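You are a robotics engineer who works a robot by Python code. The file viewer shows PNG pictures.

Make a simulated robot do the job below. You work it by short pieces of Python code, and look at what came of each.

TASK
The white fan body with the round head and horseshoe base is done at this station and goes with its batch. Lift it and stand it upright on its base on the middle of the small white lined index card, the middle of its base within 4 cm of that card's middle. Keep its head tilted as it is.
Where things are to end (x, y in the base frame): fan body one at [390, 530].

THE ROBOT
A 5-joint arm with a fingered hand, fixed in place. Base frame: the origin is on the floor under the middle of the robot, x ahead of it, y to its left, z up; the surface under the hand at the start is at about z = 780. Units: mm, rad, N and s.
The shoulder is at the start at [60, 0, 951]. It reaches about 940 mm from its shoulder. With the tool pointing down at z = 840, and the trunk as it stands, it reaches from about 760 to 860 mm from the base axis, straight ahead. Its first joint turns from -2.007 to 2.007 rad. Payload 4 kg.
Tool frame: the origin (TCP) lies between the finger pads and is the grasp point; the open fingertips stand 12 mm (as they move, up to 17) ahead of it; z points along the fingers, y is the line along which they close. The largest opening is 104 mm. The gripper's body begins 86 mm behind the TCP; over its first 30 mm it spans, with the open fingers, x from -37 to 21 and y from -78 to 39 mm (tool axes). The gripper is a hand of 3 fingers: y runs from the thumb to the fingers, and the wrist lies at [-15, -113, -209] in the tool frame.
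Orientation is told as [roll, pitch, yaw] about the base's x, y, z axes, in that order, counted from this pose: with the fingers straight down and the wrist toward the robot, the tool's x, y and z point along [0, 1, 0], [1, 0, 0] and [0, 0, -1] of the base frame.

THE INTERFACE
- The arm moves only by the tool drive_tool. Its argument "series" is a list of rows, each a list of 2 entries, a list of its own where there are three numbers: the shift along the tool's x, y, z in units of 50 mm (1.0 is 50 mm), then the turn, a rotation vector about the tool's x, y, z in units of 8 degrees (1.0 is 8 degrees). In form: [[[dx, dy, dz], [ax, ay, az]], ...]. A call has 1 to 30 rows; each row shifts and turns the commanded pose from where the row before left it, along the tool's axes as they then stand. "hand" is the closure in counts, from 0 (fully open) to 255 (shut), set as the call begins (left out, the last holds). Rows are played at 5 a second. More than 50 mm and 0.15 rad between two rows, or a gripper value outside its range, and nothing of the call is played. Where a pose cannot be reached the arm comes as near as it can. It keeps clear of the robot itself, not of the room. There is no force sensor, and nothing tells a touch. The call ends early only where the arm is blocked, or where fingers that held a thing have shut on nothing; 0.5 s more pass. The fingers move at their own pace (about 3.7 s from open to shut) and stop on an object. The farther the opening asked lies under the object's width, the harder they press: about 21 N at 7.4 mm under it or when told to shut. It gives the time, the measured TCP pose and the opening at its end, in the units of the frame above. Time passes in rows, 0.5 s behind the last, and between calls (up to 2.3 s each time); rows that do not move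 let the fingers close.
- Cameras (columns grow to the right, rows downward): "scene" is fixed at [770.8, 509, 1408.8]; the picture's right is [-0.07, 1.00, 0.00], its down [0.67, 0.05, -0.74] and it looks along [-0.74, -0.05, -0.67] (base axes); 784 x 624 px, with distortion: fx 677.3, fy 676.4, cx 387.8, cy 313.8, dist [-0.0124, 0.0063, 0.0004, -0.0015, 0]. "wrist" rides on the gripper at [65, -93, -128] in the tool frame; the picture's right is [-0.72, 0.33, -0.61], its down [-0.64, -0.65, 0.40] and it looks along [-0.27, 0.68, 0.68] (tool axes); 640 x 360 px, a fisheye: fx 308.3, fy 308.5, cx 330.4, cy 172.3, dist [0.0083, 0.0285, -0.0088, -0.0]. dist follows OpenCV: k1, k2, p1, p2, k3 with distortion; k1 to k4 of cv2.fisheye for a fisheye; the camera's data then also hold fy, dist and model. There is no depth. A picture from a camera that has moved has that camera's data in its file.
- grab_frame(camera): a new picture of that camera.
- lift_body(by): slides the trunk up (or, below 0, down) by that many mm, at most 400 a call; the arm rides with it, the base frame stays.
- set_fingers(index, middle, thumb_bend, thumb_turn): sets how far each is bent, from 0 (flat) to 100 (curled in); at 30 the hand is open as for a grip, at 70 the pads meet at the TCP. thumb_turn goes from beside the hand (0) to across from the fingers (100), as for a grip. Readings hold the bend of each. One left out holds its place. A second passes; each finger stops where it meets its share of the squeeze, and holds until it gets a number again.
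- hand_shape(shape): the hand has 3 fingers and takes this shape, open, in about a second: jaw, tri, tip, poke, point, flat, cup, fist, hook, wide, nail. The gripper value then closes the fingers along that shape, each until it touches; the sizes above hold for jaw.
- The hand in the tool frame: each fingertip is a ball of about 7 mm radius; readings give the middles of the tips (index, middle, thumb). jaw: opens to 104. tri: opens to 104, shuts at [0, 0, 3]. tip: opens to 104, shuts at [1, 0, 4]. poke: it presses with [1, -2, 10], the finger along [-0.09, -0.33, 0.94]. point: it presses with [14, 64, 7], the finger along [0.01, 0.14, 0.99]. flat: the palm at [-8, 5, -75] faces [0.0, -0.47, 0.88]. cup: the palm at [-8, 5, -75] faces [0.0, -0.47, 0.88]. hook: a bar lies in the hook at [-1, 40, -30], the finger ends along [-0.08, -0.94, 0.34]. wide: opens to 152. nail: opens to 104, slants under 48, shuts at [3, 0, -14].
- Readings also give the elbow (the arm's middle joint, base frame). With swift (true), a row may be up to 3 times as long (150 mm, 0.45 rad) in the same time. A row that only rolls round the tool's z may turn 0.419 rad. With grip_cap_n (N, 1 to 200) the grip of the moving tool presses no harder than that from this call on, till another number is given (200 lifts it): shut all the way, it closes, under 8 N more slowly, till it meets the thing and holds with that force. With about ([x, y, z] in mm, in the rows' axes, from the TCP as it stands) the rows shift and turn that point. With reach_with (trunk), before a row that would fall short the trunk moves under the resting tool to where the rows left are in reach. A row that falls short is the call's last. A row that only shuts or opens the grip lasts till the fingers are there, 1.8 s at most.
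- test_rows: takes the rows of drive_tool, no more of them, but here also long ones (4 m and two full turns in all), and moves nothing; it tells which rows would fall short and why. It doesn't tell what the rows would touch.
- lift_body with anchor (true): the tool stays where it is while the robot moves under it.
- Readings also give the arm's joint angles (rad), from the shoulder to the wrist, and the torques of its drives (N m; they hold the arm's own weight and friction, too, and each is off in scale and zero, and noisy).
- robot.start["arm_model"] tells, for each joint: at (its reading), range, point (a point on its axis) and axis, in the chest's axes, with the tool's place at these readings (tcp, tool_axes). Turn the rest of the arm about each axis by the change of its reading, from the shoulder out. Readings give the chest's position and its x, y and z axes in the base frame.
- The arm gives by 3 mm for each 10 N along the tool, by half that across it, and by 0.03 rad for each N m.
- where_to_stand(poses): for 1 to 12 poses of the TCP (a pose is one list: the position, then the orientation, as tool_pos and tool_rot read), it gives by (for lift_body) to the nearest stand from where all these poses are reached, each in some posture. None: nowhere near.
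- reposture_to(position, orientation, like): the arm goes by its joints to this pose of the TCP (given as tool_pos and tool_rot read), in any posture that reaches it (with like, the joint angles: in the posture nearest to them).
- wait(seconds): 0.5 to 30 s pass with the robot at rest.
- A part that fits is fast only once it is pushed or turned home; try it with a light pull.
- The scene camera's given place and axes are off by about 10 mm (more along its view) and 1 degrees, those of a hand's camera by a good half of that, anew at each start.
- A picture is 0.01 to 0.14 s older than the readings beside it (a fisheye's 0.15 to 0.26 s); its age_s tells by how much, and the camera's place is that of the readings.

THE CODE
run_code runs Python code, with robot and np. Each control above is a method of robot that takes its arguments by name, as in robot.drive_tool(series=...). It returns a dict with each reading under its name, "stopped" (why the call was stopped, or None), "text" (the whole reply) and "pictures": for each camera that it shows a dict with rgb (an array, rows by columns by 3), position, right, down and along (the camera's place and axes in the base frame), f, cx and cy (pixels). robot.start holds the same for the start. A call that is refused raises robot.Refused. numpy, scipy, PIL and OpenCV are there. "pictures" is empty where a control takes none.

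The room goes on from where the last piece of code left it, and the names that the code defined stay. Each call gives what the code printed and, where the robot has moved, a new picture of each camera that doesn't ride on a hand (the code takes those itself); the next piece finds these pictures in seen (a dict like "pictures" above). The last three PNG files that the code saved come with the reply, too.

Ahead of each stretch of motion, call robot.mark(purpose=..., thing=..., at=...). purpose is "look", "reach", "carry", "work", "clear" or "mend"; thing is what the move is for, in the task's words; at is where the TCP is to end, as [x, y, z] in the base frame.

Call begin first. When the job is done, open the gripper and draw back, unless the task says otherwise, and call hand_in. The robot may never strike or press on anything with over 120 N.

Request:
begin()

```text
The code runs in /workdir/runs/start0.
time_s: 0.0
tool_pos: [220.2, 478.8, 1018.3]
tool_rot: [0.009, 0.0, 1.205]
width: 103.4
shape: jaw
bend: [30.0, 30.0, 30.0, 97.0]
fingertips: [[6.4, 57.8, 2.6], [-11.0, 58.9, 4.7], [-0.1, -58.2, 1.9]]
joint angles: [-1.218, 0.005, 0.0, 1.845, 0.0, 0.646, 0.016]
joint torques: [-0.84, -9.98, -0.6, -7.69, 0.22, -0.77, 0.09]
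elbow: [74.9, 37.2, 1290.2]
trunk travel left (down, up): [-464.0, 526.0]
chest position: [-0.2, 0.7, 951.5]
chest axes: [[1.0, 0.0, 0.0], [0.0, 1.0, -0.0002], [0.0, 0.0002, 1.0]]
at 0 s; pictures: scene
```

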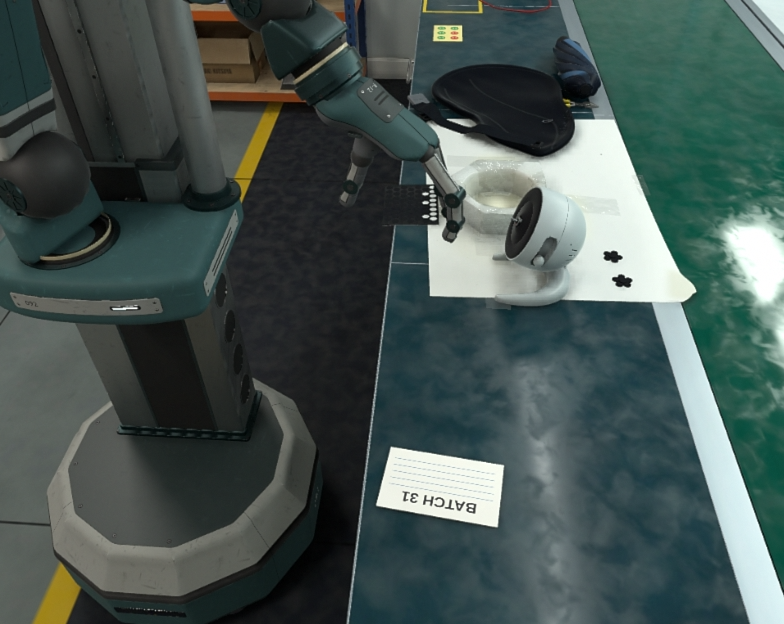

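```python
from PIL import Image
import cv2
print(robot.start.keys())
print(robot.start['arm_model'])
s=robot.grab_frame(camera='scene'); w=robot.grab_frame(camera='wrist')
S0=s['pictures']['scene']; W0=w['pictures']['wrist']
print({k:v for k,v in S0.items() if k!='rgb'}); print({k:v for k,v in W0.items() if k!='rgb'})
Image.fromarray(S0['rgb']).save('s0.png')
Image.fromarray(W0['rgb']).resize((1280,720),Image.LANCZOS).save('w0.png')
Image.fromarray(S0['rgb']).crop((440,150,640,330)).resize((1200,1080),Image.LANCZOS).save('s0c.png')
```

```text
dict_keys(['stopped', 'text', 'time_s', 'tool_pos', 'tool_rot', 'width', 'shape', 'bend', 'fingertips', 'joint angles', 'joint torques', 'elbow', 'trunk travel left (down, up)', 'chest position', 'chest axes', 'pictures', 'arm_model'])
{'at': [-1.21824, 0.00559, 0.0, 1.84446, 0.0, 0.64595, 0.01501], 'range': [[-1.95477, 1.95477], [-0.31416, 2.70526], [0.0, 0.0], [0.03491, 2.56563], [0.0, 0.0], [-2.00713, 2.00713], [-3.00197, 3.00197]], 'point': [[60.0, -0.1, -99.9], [60.0, -0.2, 0.1], [60.2, 0.3, 101.9], [73.6, 36.6, 339.2], [114.8, 148.6, 343.9], [194.8, 366.2, 277.5], [209.3, 405.8, 221.6]], 'axis': [[0.0, 0.0002, -1.0], [-0.9385, 0.3452, 0.0001], [0.0, 0.0, 0.0], [-0.9385, 0.3452, 0.0001], [0.0, 0.0, 0.0], [-0.9385, 0.3452, 0.0001], [0.2077, 0.5649, -0.7986]], 'slides': [False, False, False, False, False, False, False], 'tcp': [219.4, 478.3, 68.4], 'tool_axes': [[-0.9343, 0.3564, 0.0091], [0.3564, 0.9343, 0.0], [-0.0085, 0.0032, -1.0]]}
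{'position': array([ 770.8,  509. , 1408.8]), 'right': array([-0.0736,  0.9973,  0.    ]), 'down': array([ 0.6674,  0.0493, -0.743 ]), 'along': array([-0.741 , -0.0547, -0.6693]), 'f': 677.3, 'cx': 387.8, 'cy': 313.8, 'fy': 676.4, 'dist': array([-0.0124,  0.0063,  0.0004, -0.0015,  0.    ]), 'model': 'radial', 'age_s': 0.103}
{'position': array([ 126.6,  416.1, 1147.5]), 'right': array([0.7932, 0.0465, 0.6072]), 'down': array([ 0.3632, -0.8365, -0.4103]), 'along': array([ 0.4888,  0.546 , -0.6804]), 'f': 308.3, 'cx': 330.4, 'cy': 172.3, 'fy': 308.5, 'dist': array([ 0.0083,  0.0285, -0.0088, -0.    ]), 'model': 'fisheye', 'age_s': 0.192}
at 0 s; pictures: s0.png, w0.png, s0c.png
```

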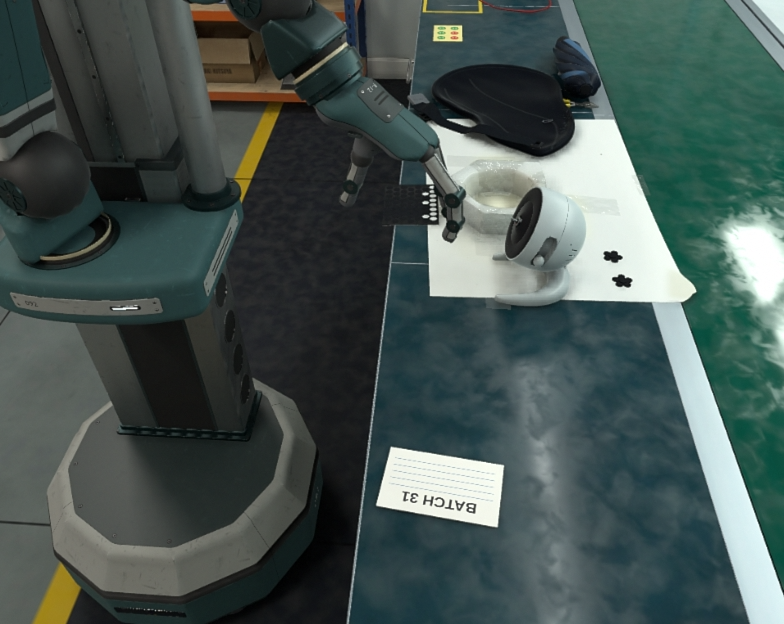

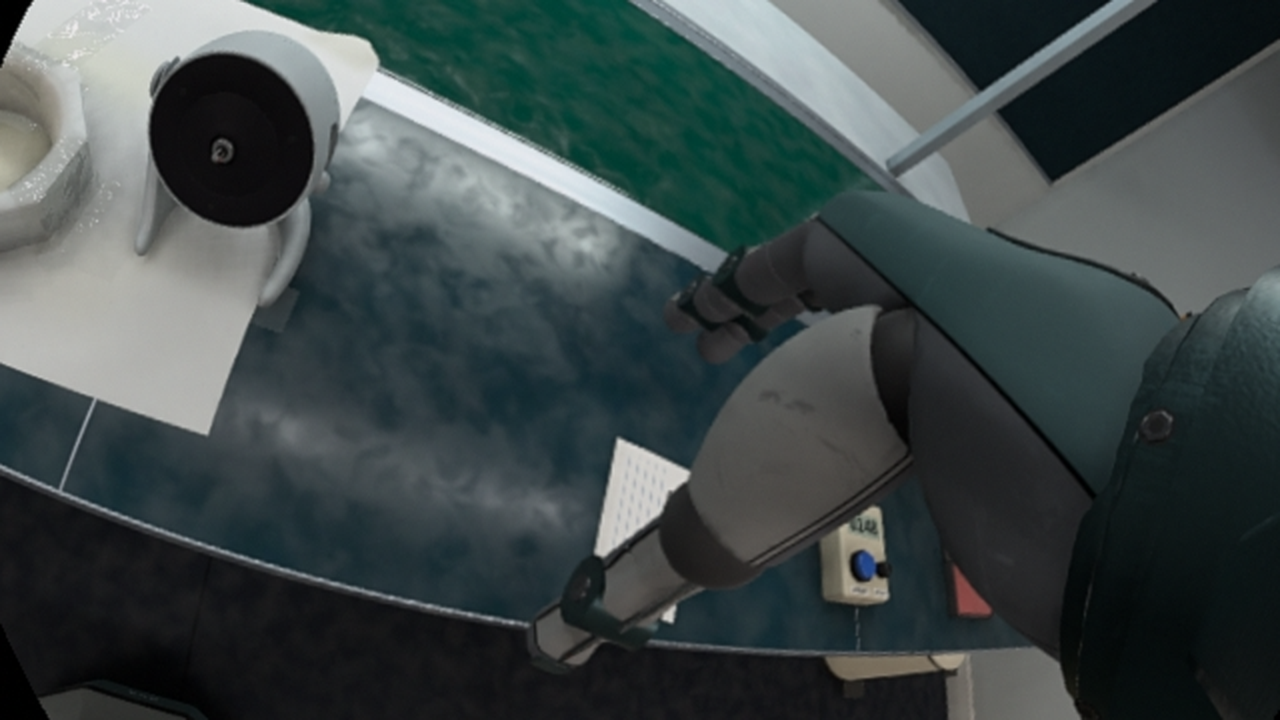

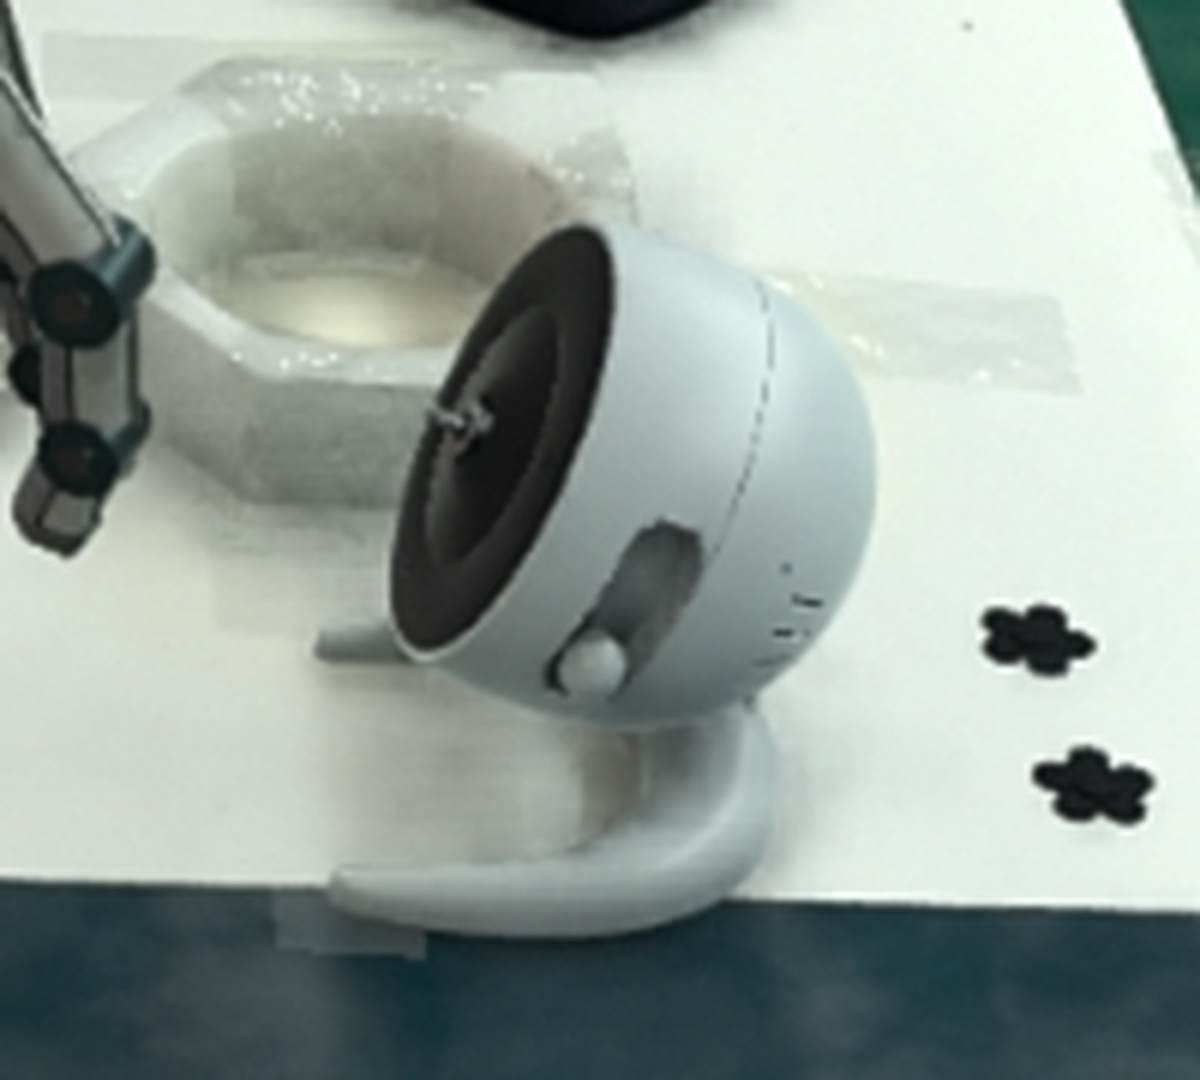

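```python
def Kd(c):
    return np.array([[c['f'],0,c['cx']],[0,c['fy'],c['cy']],[0,0,1.]]), np.array(c['dist'],float)
def Rc(c): return np.array([c['right'],c['down'],c['along']],float)
def ray(c,uv):
    K,d=Kd(c); p=np.array(uv,float).reshape(-1,1,2)
    n=(cv2.fisheye.undistortPoints(p,K,d) if c['model']=='fisheye' else cv2.undistortPoints(p,K,d)).reshape(-1,2)
    v=np.c_[n,np.ones(len(n))]@Rc(c)
    return v/np.linalg.norm(v,axis=1,keepdims=True)
def proj(c,P):
    K,d=Kd(c); X=((np.array(P,float).reshape(-1,3)-c['position'])@Rc(c).T).reshape(-1,1,3)
    z=np.zeros(3)
    return (cv2.fisheye.projectPoints(X,z,z,K,d)[0] if c['model']=='fisheye' else cv2.projectPoints(X,z,z,K,d)[0]).reshape(-1,2)
def onz(c,uv,z):
    v=ray(c,uv); return c['position']+v*((z-c['position'][2])/v[:,2])[:,None]
def tri(obs):
    A=np.zeros((3,3));b=np.zeros(3)
    for c,uv in obs:
        v=ray(c,uv)[0];M=np.eye(3)-np.outer(v,v);A+=M;b+=M@c['position']
    P=np.linalg.solve(A,b)
    return P,[np.linalg.norm(np.cross(P-c['position'],ray(c,uv)[0])) for c,uv in obs]
np.set_printoptions(precision=3,suppress=True)
card=onz(S0,[(391,447),(504,465),(498,527),(376.5,505)],780);print(card,card.mean(0))
print([np.linalg.norm(card[i]-card[i-1]) for i in range(4)])
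sc=lambda x,y:(440+x/6-.5,150+y/6-.5)
wc=lambda x,y:(x/2-.5,y/2-.5)
print('shaft',tri([(S0,sc(435,412)),(W0,wc(221,154))]))
print('tip near',tri([(S0,sc(332,885)),(W0,wc(263,303))]))
print('tip far',tri([(S0,sc(318,645)),(W0,wc(140,252))]))
print('paper corner',tri([(S0,(429,295.5)),(W0,wc(209,435))]))
print('card corner',tri([(S0,(504,465)),(W0,wc(618,437))]))
print('card corner',tri([(S0,(376.5,505)),(W0,wc(672,623))]))
Image.fromarray(W0['rgb']).crop((40,0,220,180)).resize((1080,1080),Image.LANCZOS).point(lambda v:int(255*(v/255)**0.6)).save('w0c.png')
Image.fromarray(S0['rgb']).crop((250,0,520,270)).resize((1080,1080),Image.LANCZOS).point(lambda v:int(255*(v/255)**0.7)).save('s0h.png')
```

```text
[[300.624 477.996 780.   ]
 [316.049 605.153 780.   ]
 [393.514 594.983 780.   ]
 [376.824 468.04  780.   ]] [346.753 536.543 780.   ]
[np.float64(76.84790120107316), np.float64(128.08976619013413), np.float64(78.12955823172871), np.float64(128.03526773101336)]
shaft (array([ 44.23 , 606.801, 917.668]), [np.float64(9.682320293248), np.float64(9.682320293248088)])
tip near (array([ 84.597, 594.088, 823.037]), [np.float64(7.250067234187292), np.float64(7.250067234187319)])
tip far (array([  5.422, 592.308, 827.36 ]), [np.float64(9.3161913747382), np.float64(9.316191374738503)])
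paper corner (array([ 86.247, 509.185, 824.684]), [np.float64(4.296848314097209), np.float64(4.296848314097136)])
card corner (array([336.973, 599.037, 807.587]), [np.float64(1.9770435358499805), np.float64(1.9770435358502336)])
card corner (array([393.206, 471.316, 806.61 ]), [np.float64(1.568140454271196), np.float64(1.5681404542711628)])
at 0 s; pictures: w0c.png, s0h.png
```

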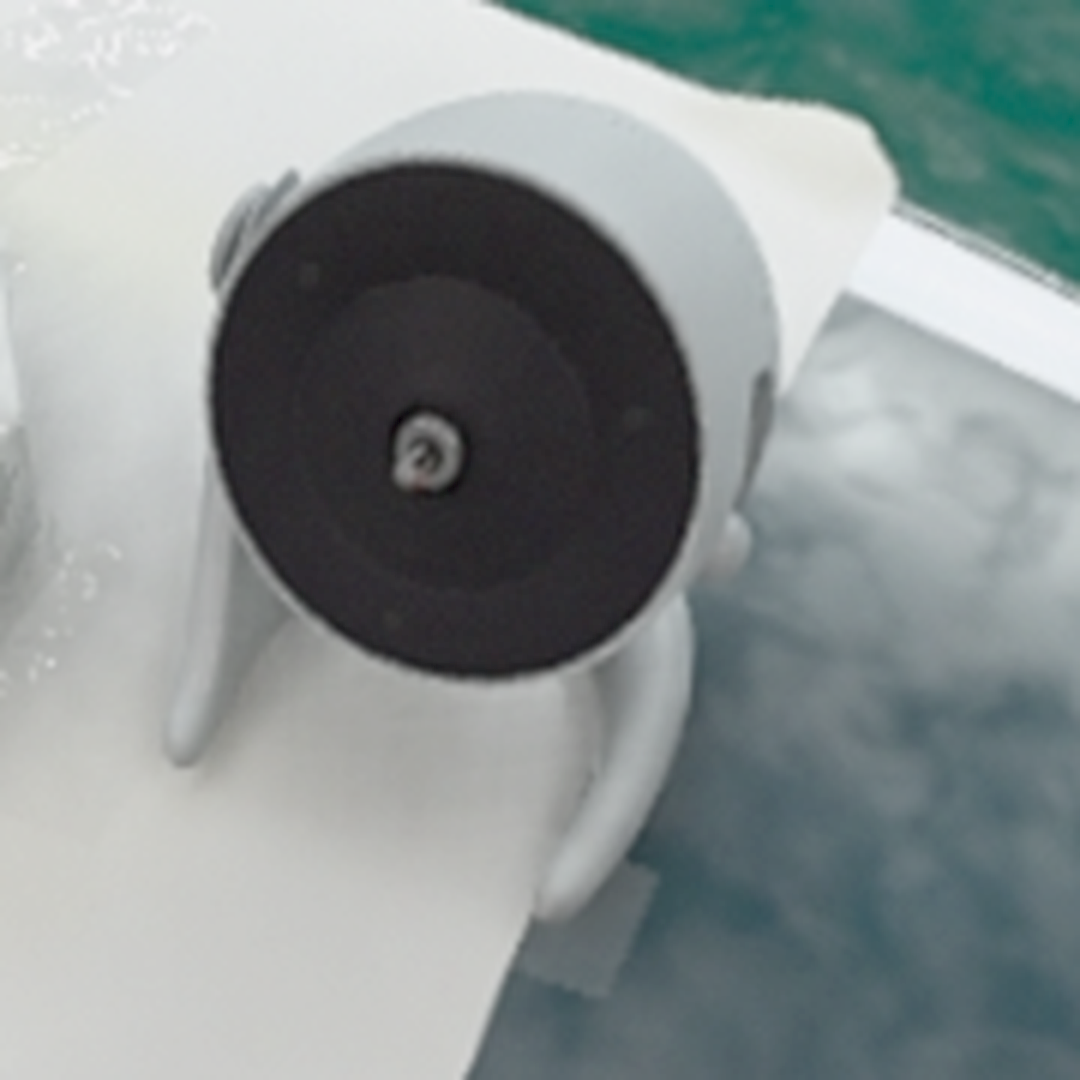

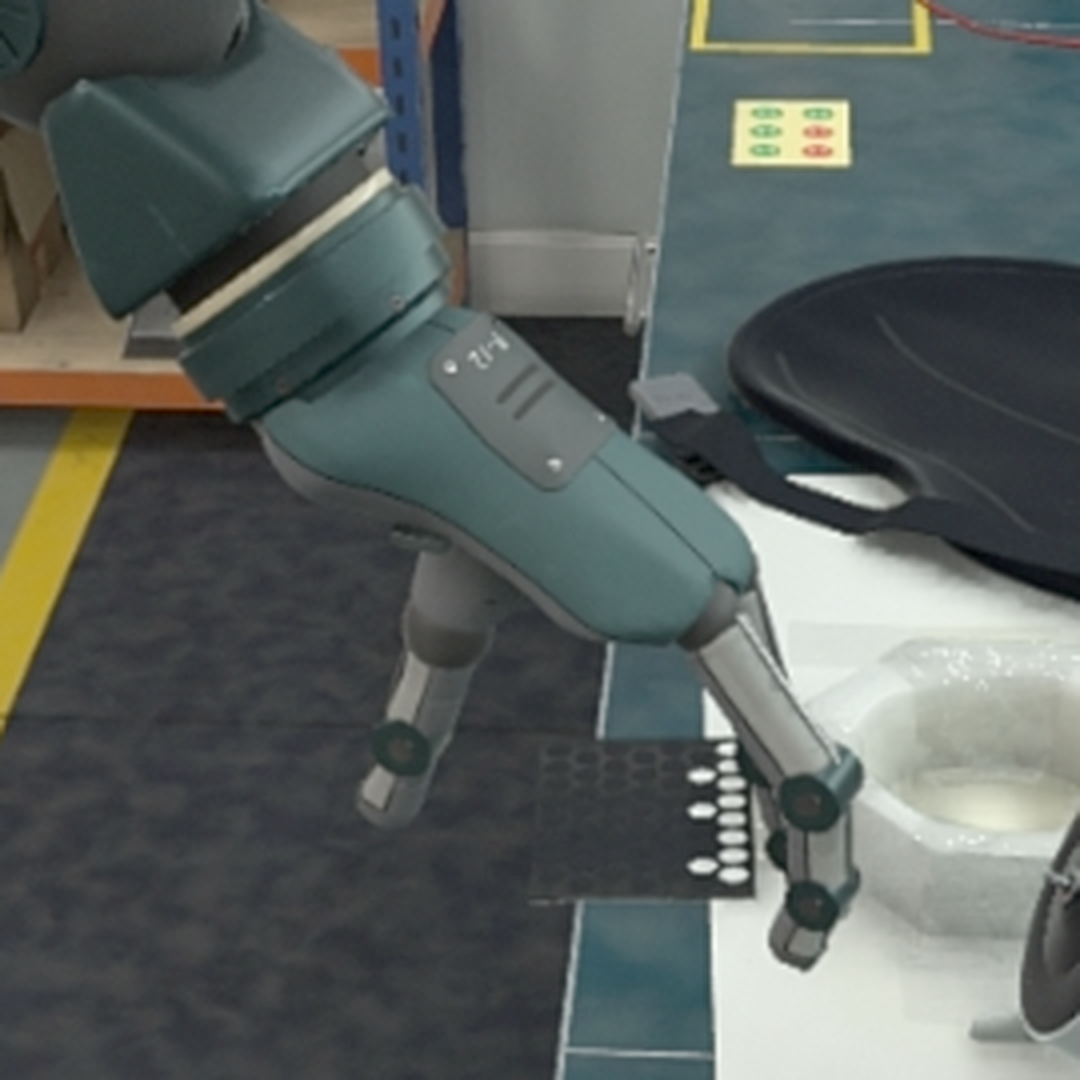

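```python
from scipy.spatial.transform import Rotation as Rot
from PIL import ImageDraw
R0=np.array([[0,1,0],[1,0,0],[0,0,-1.]]).T
def Rtool(rpy): return Rot.from_euler('xyz',rpy).as_matrix()@R0
st=robot.start
Rt=Rtool(st['tool_rot']);pt=np.array(st['tool_pos']);print(Rt.T)
tips=pt+np.array(st['fingertips'])@Rt.T
print(tips,proj(S0,tips),proj(W0,tips))
def crop(c,box,scale,name,pts=None,g=0.7,grid=True):
    im=Image.fromarray(c['rgb']).crop(box).resize(((box[2]-box[0])*scale,(box[3]-box[1])*scale),Image.BICUBIC).point(lambda v:int(255*(v/255)**g))
    d=ImageDraw.Draw(im)
    if pts is not None:
        for u,v in pts:
            x=(u+.5-box[0])*scale;y=(v+.5-box[1])*scale
            d.ellipse((x-3,y-3,x+3,y+3),fill='red')
    im.save(name)
crop(S0,(320,160,480,260),8,'a.png',proj(S0,tips))
crop(W0,(240,100,440,350),5,'b.png',proj(W0,tips),g=.5)
crop(S0,(360,430,520,540),8,'c.png',g=1)
```

```text
[[-0.934  0.358  0.009]
 [ 0.358  0.934  0.   ]
 [-0.008  0.003 -1.   ]]
[[ 234.876  535.073 1015.758]
 [ 251.5    529.884 1013.501]
 [ 199.46   424.421 1016.399]] [[455.028 247.763]
 [449.449 259.735]
 [346.302 221.83 ]] [[347.349 163.182]
 [363.349 179.702]
 [284.066 330.906]]
at 0 s; pictures: a.png, b.png, c.png
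```

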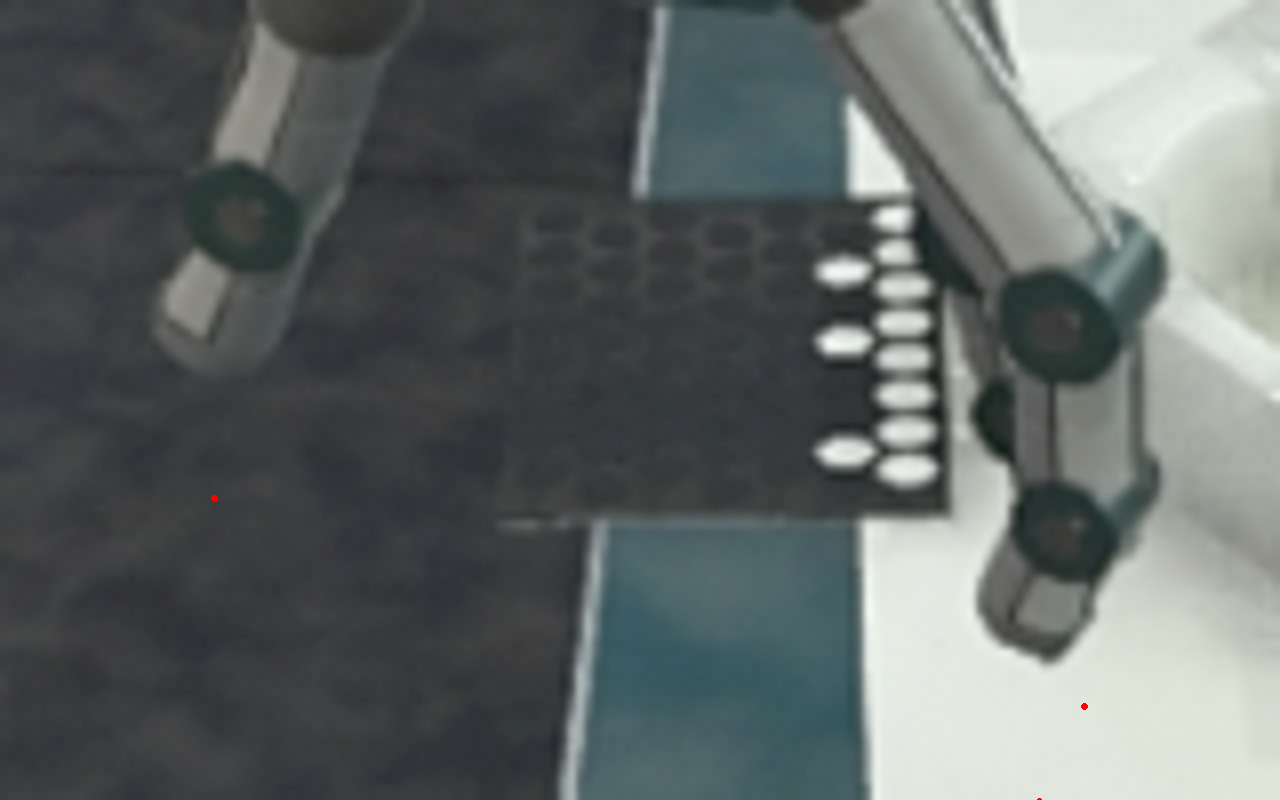

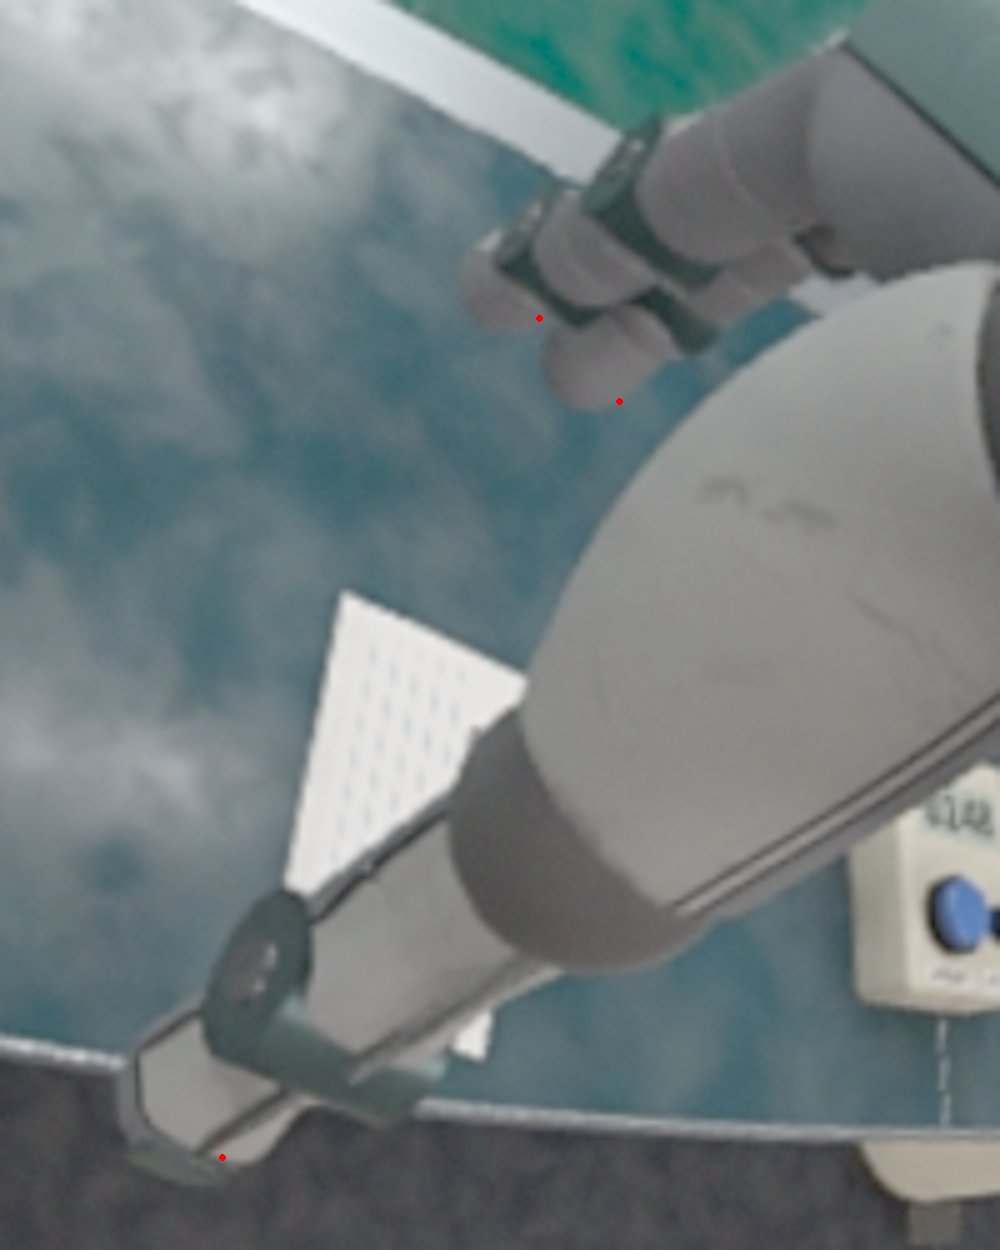

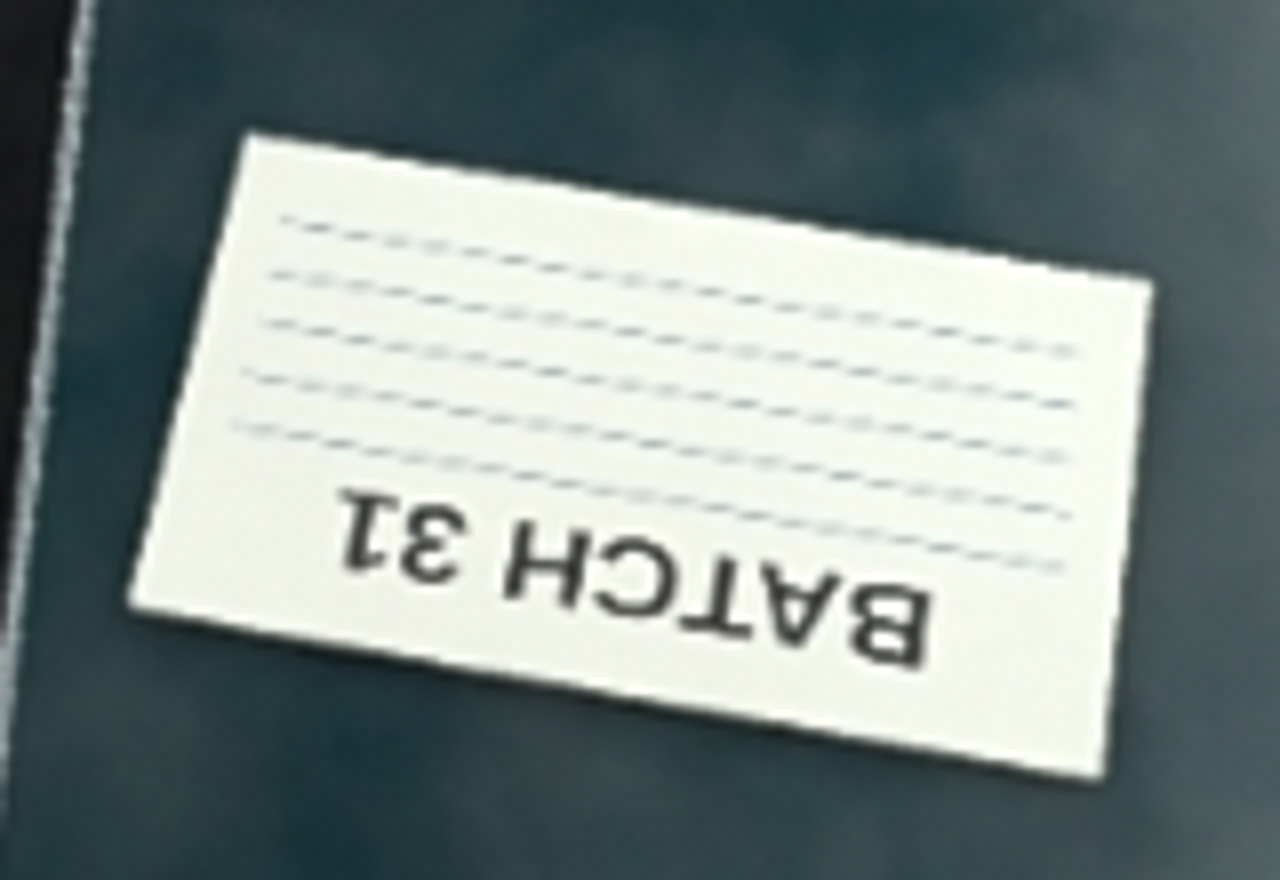

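```python
crop(S0,(370,220,720,340),4,'a.png',g=1)
crop(W0,(0,110,180,270),6,'b.png',g=.7)
crop(W0,(130,0,290,100),7,'c.png',g=.9)
```

```text
at 0 s; pictures: a.png, b.png, c.png
```

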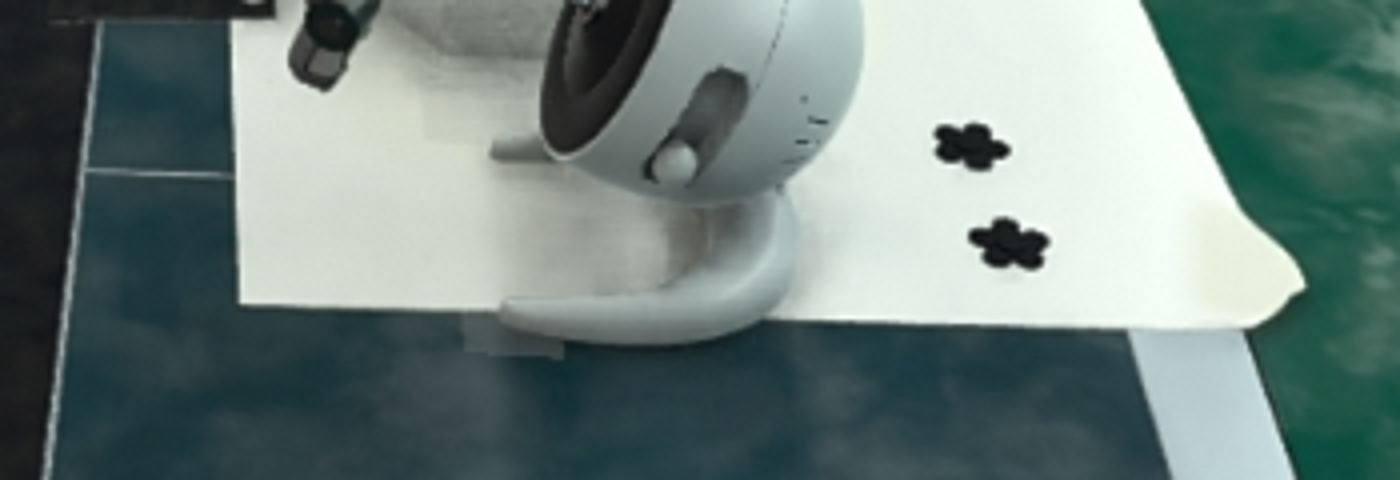

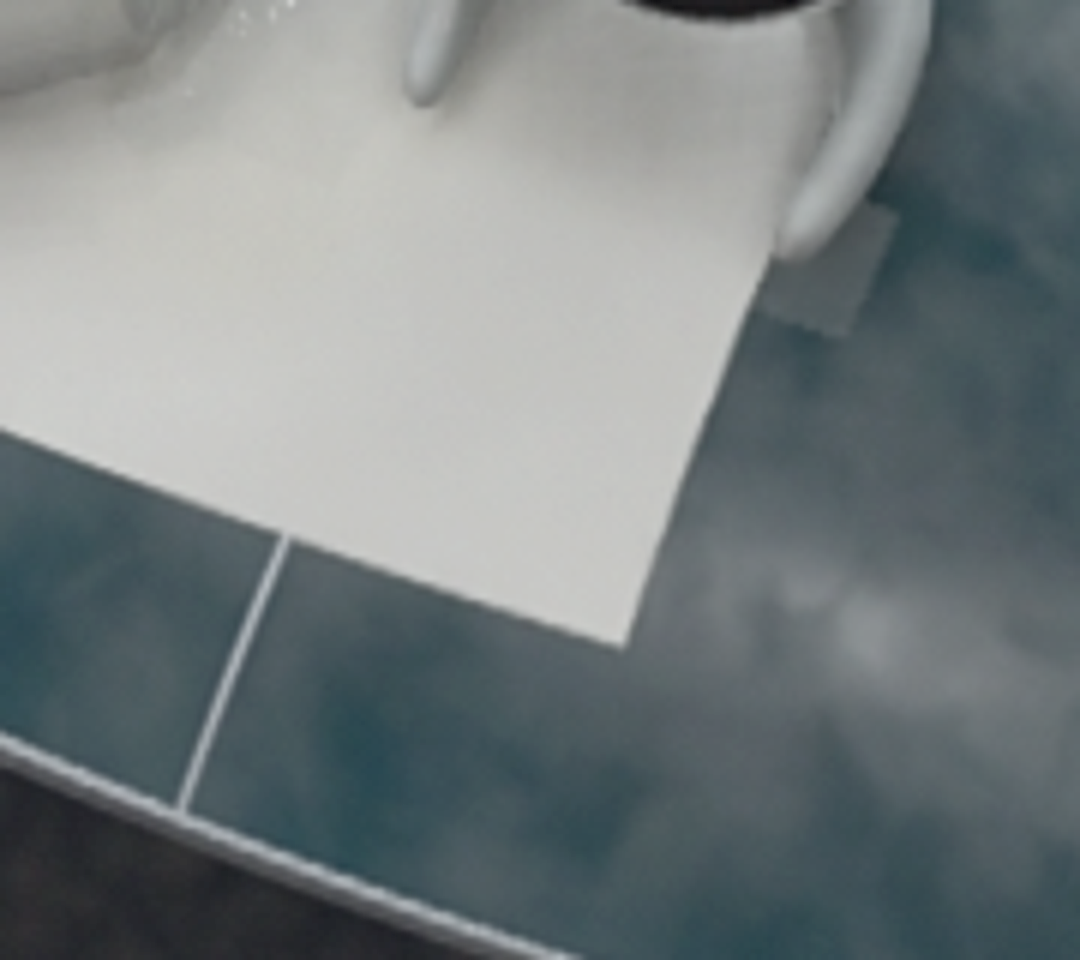

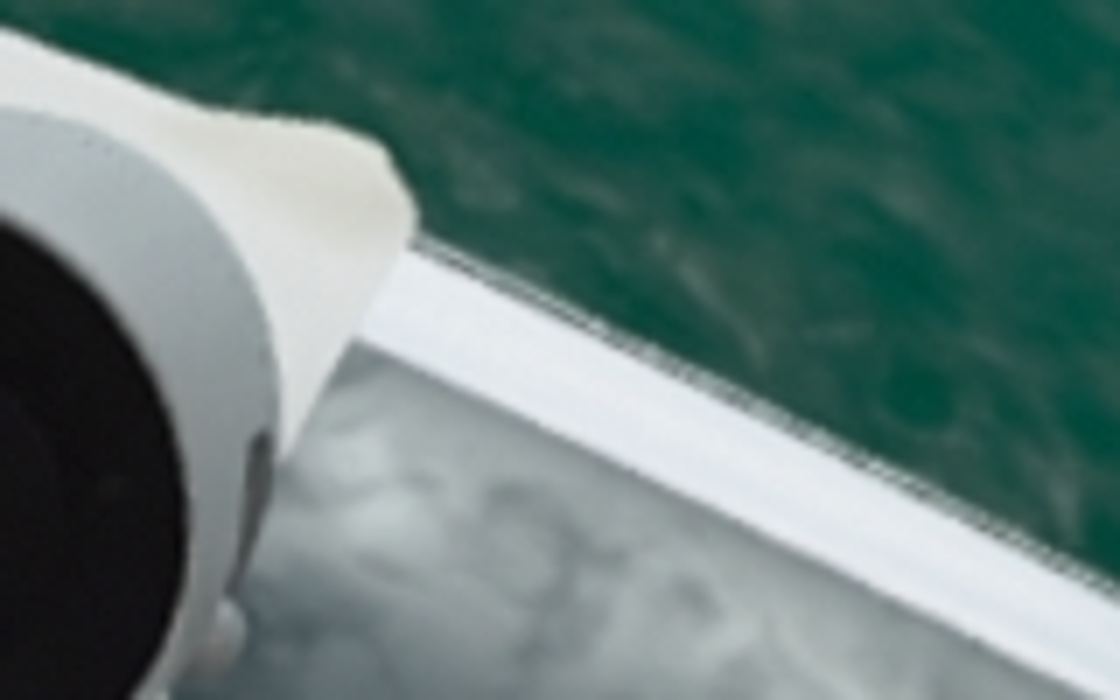

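```python
from scipy.optimize import least_squares
def cp(x0,y0,s): return lambda x,y:(x0+x/s-.5,y0+y/s-.5)
def adj(c,p):
    R=Rc(c); U,_,Vt=np.linalg.svd(R); R=U@Vt
    d=dict(c); d['position']=c['position']+p[:3]@R
    R2=Rot.from_rotvec(p[3:6]).as_matrix()@R
    d['right'],d['down'],d['along']=R2
    return d
sa=cp(370,220,4); wb=cp(0,110,6); wcc=cp(130,0,7); scard=cp(360,430,8); wf=cp(240,100,5); stp=cp(320,160,8); wh=cp(40,0,6)
plane=[(sa(240,303),wb(625,649)),(sa(234,176),wb(286,537)),(sa(85,171),wb(180,815)),(sa(466,351),wb(845,338)),(sa(564,359),wb(897,213)),
(sa(1128,330),wcc(355,337)),(scard(1153,284),wf(343,590)),(scard(128,605),wf(485,1061))]
free=[(sc(432,410),wh(424,457)),(sc(592,662),wh(728,545)),(sc(340,888),wh(552,905)),(sc(324,645),wh(183,750))]
cardpx=[scard(246,131),scard(1153,284),scard(1103,779),scard(128,605)]
def res(x,full=False):
    S=adj(S0,x[:6]);W=adj(W0,x[6:12]);z=x[12]
    r=[x[:3]/[7,7,12],x[3:6]/.014,x[6:9]/[4,4,6],x[9:12]/.008,[(z-780)/4]]
    r.append((proj(S,tips[[1,2]])-[stp(1035,605),stp(222,322)]).ravel()/1.2)
    r.append(((proj(W,tips)-[wf(502,290),wf(587,368),wf(195,1105)])/np.array([[1.5],[1.5],[3]])).ravel())
    for a,b in plane: r.append((proj(W,onz(S,a,z))[0]-b)/.7)
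    for a,b in free: 
        P,_=tri([(S,a),(W,b)]); r.append((proj(W,P)[0]-b)/1)
    C=onz(S,cardpx,z); L=[np.linalg.norm(C[i]-C[i-1]) for i in range(4)]
    r.append([(L[0]-L[2])/.5,(L[1]-L[3])/.5,(np.linalg.norm(C[0]-C[2])-np.linalg.norm(C[1]-C[3]))/.7])
    if full: return r,C,L
    return np.concatenate(r)
o=least_squares(res,np.r_[np.zeros(12),780],x_scale=np.r_[[5]*3,[.01]*3,[5]*3,[.01]*3,5])
X=o.x;print(X,o.cost)
r,C,L=res(X,True)
for q in r: print(np.round(q,1))
print(C,C.mean(0),L)
S=adj(S0,X[:6]);W=adj(W0,X[6:12]);ZT=X[12]
for a,b in free: print(tri([(S,a),(W,b)]))
for a,b in plane: print(onz(S,a,ZT))
```

```text
[  6.911  10.281 -11.982   0.021   0.011  -0.004   3.722   3.231  -4.08
   0.005  -0.002  -0.012 785.543] 12.153106686727352
[ 1.   1.5 -1. ]
[ 1.5  0.8 -0.3]
[ 0.9  0.8 -0.7]
[ 0.6 -0.3 -1.5]
[1.4]
[-0.4  0.5 -0.1 -0.3]
[ 0.6 -0.3 -0.   0.1 -0.  -0.2]
[-0.6 -0.6]
[0.4 0.4]
[0.8 0. ]
[-1.2 -0.1]
[0.8 0.1]
[-0.3 -1.1]
[0.3 1.5]
[-0.5  0.1]
[-0.   0.4]
[ 0.  -0.4]
[-0.  0.]
[-0.  0.]
[1.2 0.2 0.3]
[[338.79  478.091 785.543]
 [355.211 602.812 785.543]
 [429.728 593.289 785.543]
 [413.928 468.567 785.543]] [384.414 535.69  785.543] [np.float64(75.73962906635288), np.float64(125.79714947718546), np.float64(75.12284577196255), np.float64(125.71818191322707)]
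(array([ 42.81 , 616.148, 892.427]), [np.float64(0.44580748369862), np.float64(0.44580748369859985)])
(array([ 94.189, 649.89 , 864.029]), [np.float64(0.4313658595758104), np.float64(0.4313658595758204)])
(array([ 85.46 , 604.376, 788.999]), [np.float64(0.002336370716039433), np.float64(0.0023363707159527055)])
(array([ -2.771, 603.725, 789.884]), [np.float64(0.005942023064639245), np.float64(0.005942023064473463)])
[[ 83.101 513.035 785.543]]
[[ 13.404 508.488 785.543]]
[[ 14.129 453.997 785.543]]
[[102.453 590.358 785.543]]
[[104.216 623.292 785.543]]
[[ 76.392 816.317 785.543]]
[[355.211 602.812 785.543]]
[[413.928 468.567 785.543]]
at 0 s; pictures: none, as the robot has not moved
```

```python
rimS=[sc(*p) for p in [(585,224),(610,250),(612,310),(595,400),(560,495),(510,585),(465,640),(425,652),(395,615),(390,560),(405,485),(440,395),(490,305),(540,245)]]
rimW=[wh(*p) for p in [(420,160),(520,178),(610,240),(675,335),(702,450),(680,565),(600,650),(490,680),(380,655),(280,580),(225,480),(211,380),(240,275),(320,190)]]
def axes(az,el):
    n=np.array([np.cos(el)*np.cos(az),np.cos(el)*np.sin(az),np.sin(el)])
    u=np.array([-np.sin(az),np.cos(az),0]);return n,u,np.cross(n,u)
def rimres(p):
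    n,u,v=axes(p[3],p[4]);r=[]
    for c,px in((S,rimS),(W,rimW)):
        t=np.linspace(0,2*np.pi,1500);q=proj(c,p[:3]+p[5]*(np.outer(np.cos(t),u)+np.outer(np.sin(t),v)))
        r+=[cv2.pointPolygonTest(q.astype(np.float32),(float(a),float(b)),True) for a,b in px]
    return np.array(r)
o=least_squares(rimres,[42,635,885,-1.57,.4,48],diff_step=1e-4);rim=o.x;print(rim,np.round(o.fun,1))
silS=[sc(*p) for p in [(650,232),(720,256),(790,300),(845,370),(876,460),(868,560),(825,640),(760,700),(690,722),(620,725),(540,712),(470,680)]]
silW=[wh(*p) for p in [(370,130),(450,98),(530,91),(620,108),(700,165),(760,250),(780,340),(765,460)]]
n,u,v=axes(rim[3],rim[4])
# sphere fit
def sres(p):
    return np.concatenate([np.linalg.norm(np.cross(p[:3]-c['position'],ray(c,px)),axis=1)-p[3] for c,px in((S,silS[1:-2]),(W,silW[1:-1]))])
o=least_squares(sres,[42,670,870,50]);sph=o.x;print(sph,np.round(o.fun,1));print(n,(sph[:3]-rim[:3])@np.array([n,u,v]).T)
print(onz(S,[sc(*p) for p in [(335,905),(430,930),(540,940),(640,930),(730,895),(770,830),(778,780)]],ZT+3))
t=np.linspace(0,2*np.pi,40)
pts=np.vstack([rim[:3]+rim[5]*(np.outer(np.cos(t),u)+np.outer(np.sin(t),v)),sph[:3]+sph[3]*(np.outer(np.cos(t),u)+np.outer(np.sin(t),v)),sph[:3]])
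crop(S,(470,170,610,320),7,'a.png',proj(S,pts),g=1)
crop(W,(50,0,200,170),6,'b.png',proj(W,pts),g=1)
```

```text
[ 40.388 631.345 882.378  -1.563   0.378  49.085] [-1.1 -0.9 -0.1  0.   0.  -0.1 -0.6  0.2  0.2 -0.5 -0.4 -0.   0.1 -0.2
  0.   0.2  0.6  0.7  0.3 -0.6 -0.3  0.   0.2  0.1  0.2  0.2  0.3  0.1]
[ 39.177 662.694 869.593  53.057] [ 1.4  0.1 -0.8 -0.4  0.2  0.5  1.3 -0.2 -1.2 -0.  -0.6 -0.1 -0.6  0.1
  0.4]
[ 0.008 -0.929  0.369] [-33.862  -0.954  -0.307]
[[ 90.86  603.085 788.543]
 [ 97.888 624.184 788.543]
 [ 99.569 648.724 788.543]
 [ 94.662 671.498 788.543]
 [ 81.318 693.043 788.543]
 [ 57.866 704.726 788.543]
 [ 39.616 708.659 788.543]]
at 0 s; pictures: a.png, b.png
```

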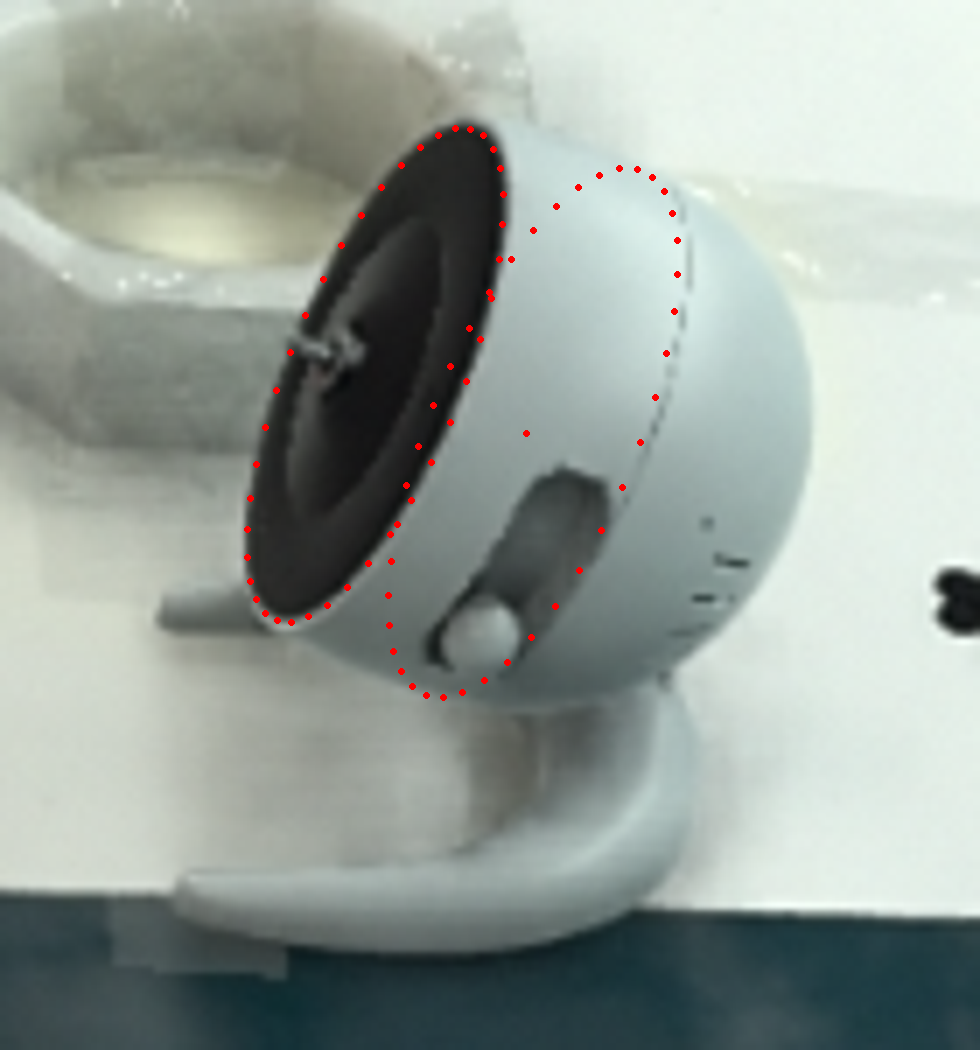

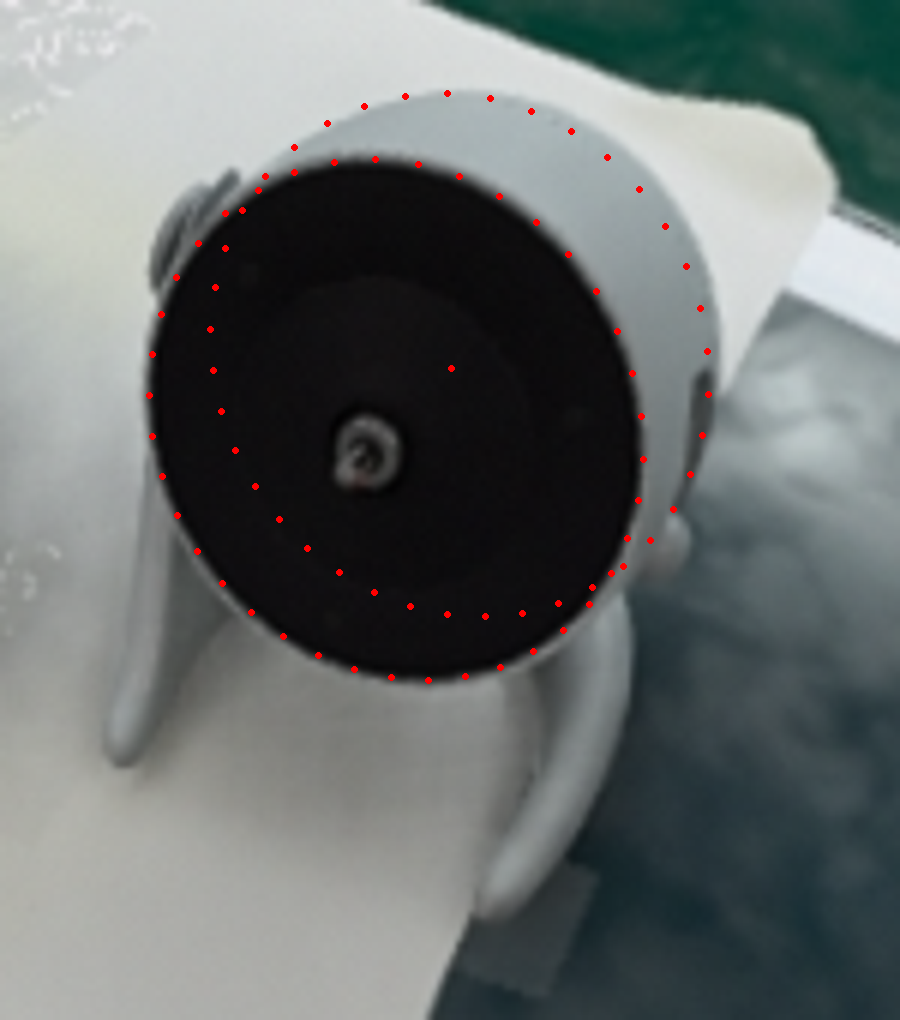

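```python
def ontool(c,uv,xt,R=Rt,p=pt):
    v=ray(c,uv)@R; o=(c['position']-p)@R
    return o+v*((xt-o[0])/v[:,0])[:,None]
sh=cp(250,0,4)
print('mid hubs',ontool(S,[stp(1062,530),stp(1056,326)],-20))
print('knuckle',ontool(S,[sh(705,615)],-14))
print('thumb hub',ontool(S,[stp(240,217)],-10))
print('thumb j',ontool(S,[sh(447,630),sh(465,560)],0))
print('palm edge',ontool(S,[sh(670,645),sh(600,635),sh(520,585),sh(440,530),sh(330,500),sh(260,430)],-25))
AM=st['arm_model']
def fk(q,chest=np.array(st['chest position'])):
    R=np.eye(3);t=np.zeros(3);pts=[]
    for i in range(7):
        ax=np.array(AM['axis'][i]);P=np.array(AM['point'][i])
        pts.append(R@P+t+chest)
        if np.linalg.norm(ax)<.5: continue
        Ri=Rot.from_rotvec(ax/np.linalg.norm(ax)*(q[i]-AM['at'][i])).as_matrix()
        t=t+R@(P-Ri@P);R=R@Ri
    return R@np.array(AM['tcp'])+t+chest,R@np.array(AM['tool_axes']).T,np.array(pts)
p,R,P=fk(st['joint angles']);print(p,R.T,P)
print('roll axis in tool',np.array(AM['axis'][6])@np.array(AM['tool_axes']).T,(P[6]-p)@R,(P[5]-p)@R)
# far-side knob
for q in [(215,270),(240,200),(295,175),(262,185)]:
    vv=ray(W,wh(*q))[0];d=sph[:3]-W['position'];Pn=W['position']+vv*(d@vv);print((Pn-sph[:3])@np.array([n,u,v]).T,onz(W,wh(*q),ZT),proj(S,onz(W,wh(*q),ZT)))
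crop(W,(60,15,110,65),18,'a.png',g=1)
```

```text
mid hubs [[-20.     65.377 -15.154]
 [-20.     63.113 -43.159]]
knuckle [[-14.     34.012 -81.485]]
thumb hub [[-10.    -48.706 -21.955]]
thumb j [[  0.    -39.248 -52.365]
 [  0.    -33.514 -72.589]]
palm edge [[ -25.      30.338  -78.947]
 [ -25.      13.235  -77.303]
 [ -25.      -6.519  -85.262]
 [ -25.     -26.265  -94.503]
 [ -25.     -54.338  -95.802]
 [ -25.     -71.281 -109.467]]
[ 219.218  478.8   1019.95 ] [[-0.934  0.357  0.01 ]
 [ 0.357  0.934 -0.   ]
 [-0.009  0.003 -1.   ]] [[  59.8      0.6    851.6  ]
 [  59.8      0.5    951.6  ]
 [  59.979    0.944 1053.4  ]
 [  73.34    37.109 1290.723]
 [ 114.567  149.099 1295.429]
 [ 194.62   366.683 1229.041]
 [ 209.129  406.279 1173.141]]
roll axis in tool [0.    0.602 0.799] [ -15.008  -71.336 -153.346] [ -15.066 -113.502 -209.25 ]
[ 22.698 -56.421   5.884] [[-70.398 728.115 785.543]] [[573.313 235.201]]
[ 17.481 -57.322  17.863] [[-78.871 752.494 785.543]] [[588.669 232.548]]
[ 10.886 -50.557  23.531] [[-71.594 768.11  785.543]] [[599.656 235.787]]
[ 14.652 -54.972  20.912] [[-77.016 760.247 785.543]] [[593.944 233.469]]
at 0 s; pictures: a.png
```

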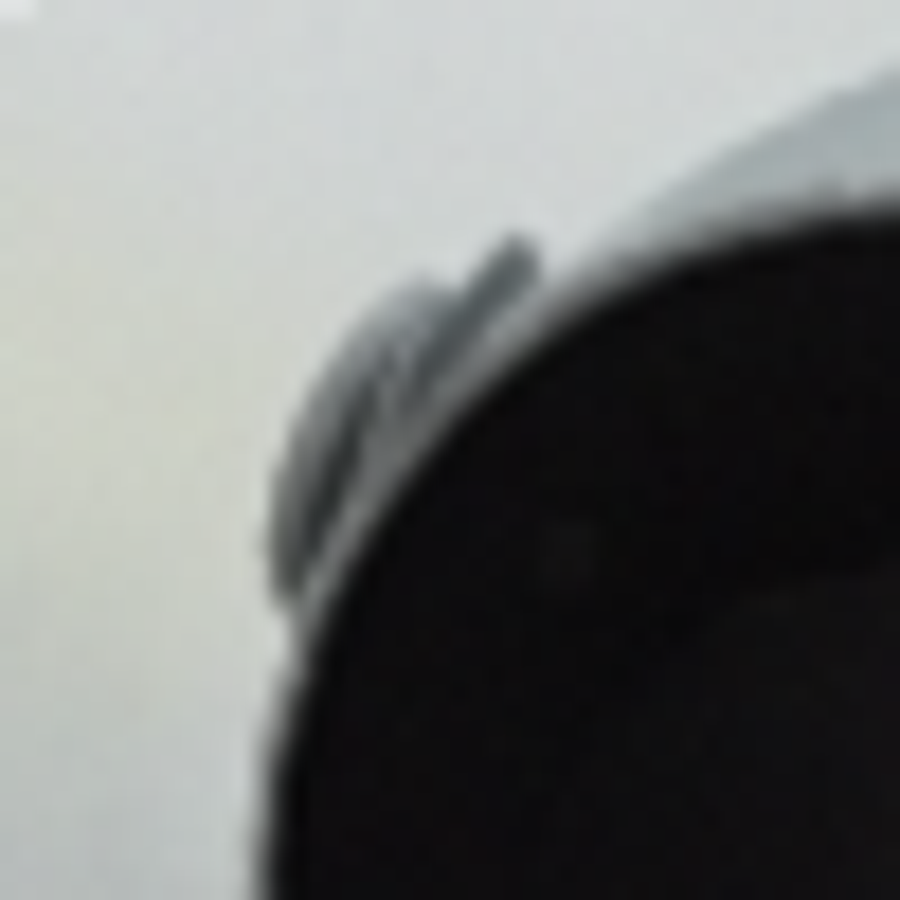

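```python
nw=np.cross(*ray(W,[wf(195,1105),wf(575,835)]))
for q in [stp(222,322),stp(270,210),stp(321,50),sh(447,630),sh(458,580)]:
    vv=ray(S,q)[0];P=S['position']+vv*((W['position']-S['position'])@nw/(vv@nw));print((P-pt)@Rt,(proj(W,P)[0]+.5-[240,100])*5)
print((tri([(S,sh(447,630)),(W,wf(575,835))])[0]-pt)@Rt)
# head profile
HC=np.array([39.7,662.7,869.8])
n,u,v=axes(-1.565,0.38)
def profile(R=53.3,rf=50.3,af=33.8,back=53):
    a=np.linspace(0,af,12);front=np.c_[a,R-(R-rf)*(a/af)**2]
    t=np.linspace(0,np.pi/2,25)[:-1];b=np.c_[-back*np.cos(t),R*np.sin(t)]
    return np.vstack([b,front])
PR=profile()
t=np.linspace(0,2*np.pi,90)
surf=np.vstack([HC+a*n+r*(np.outer(np.cos(t),u)+np.outer(np.sin(t),v)) for a,r in PR])
def hull(c,P): return cv2.convexHull(proj(c,P).astype(np.float32)).reshape(-1,2)
crop(S,(480,175,600,285),9,'a.png',hull(S,surf),g=1)
crop(W,(60,0,190,130),8,'b.png',hull(W,surf),g=1)
```

```text
[ -0.799 -57.62    1.822] [ 203.197 1099.499]
[  0.174 -50.103 -16.594] [ 329.411 1013.047]
[  2.986 -43.156 -39.989] [499.959 890.829]
[  4.963 -41.941 -49.034] [563.862 843.368]
[  7.443 -39.612 -62.006] [674.757 758.758]
[  4.466 -41.352 -49.517]
at 0 s; pictures: a.png, b.png
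```

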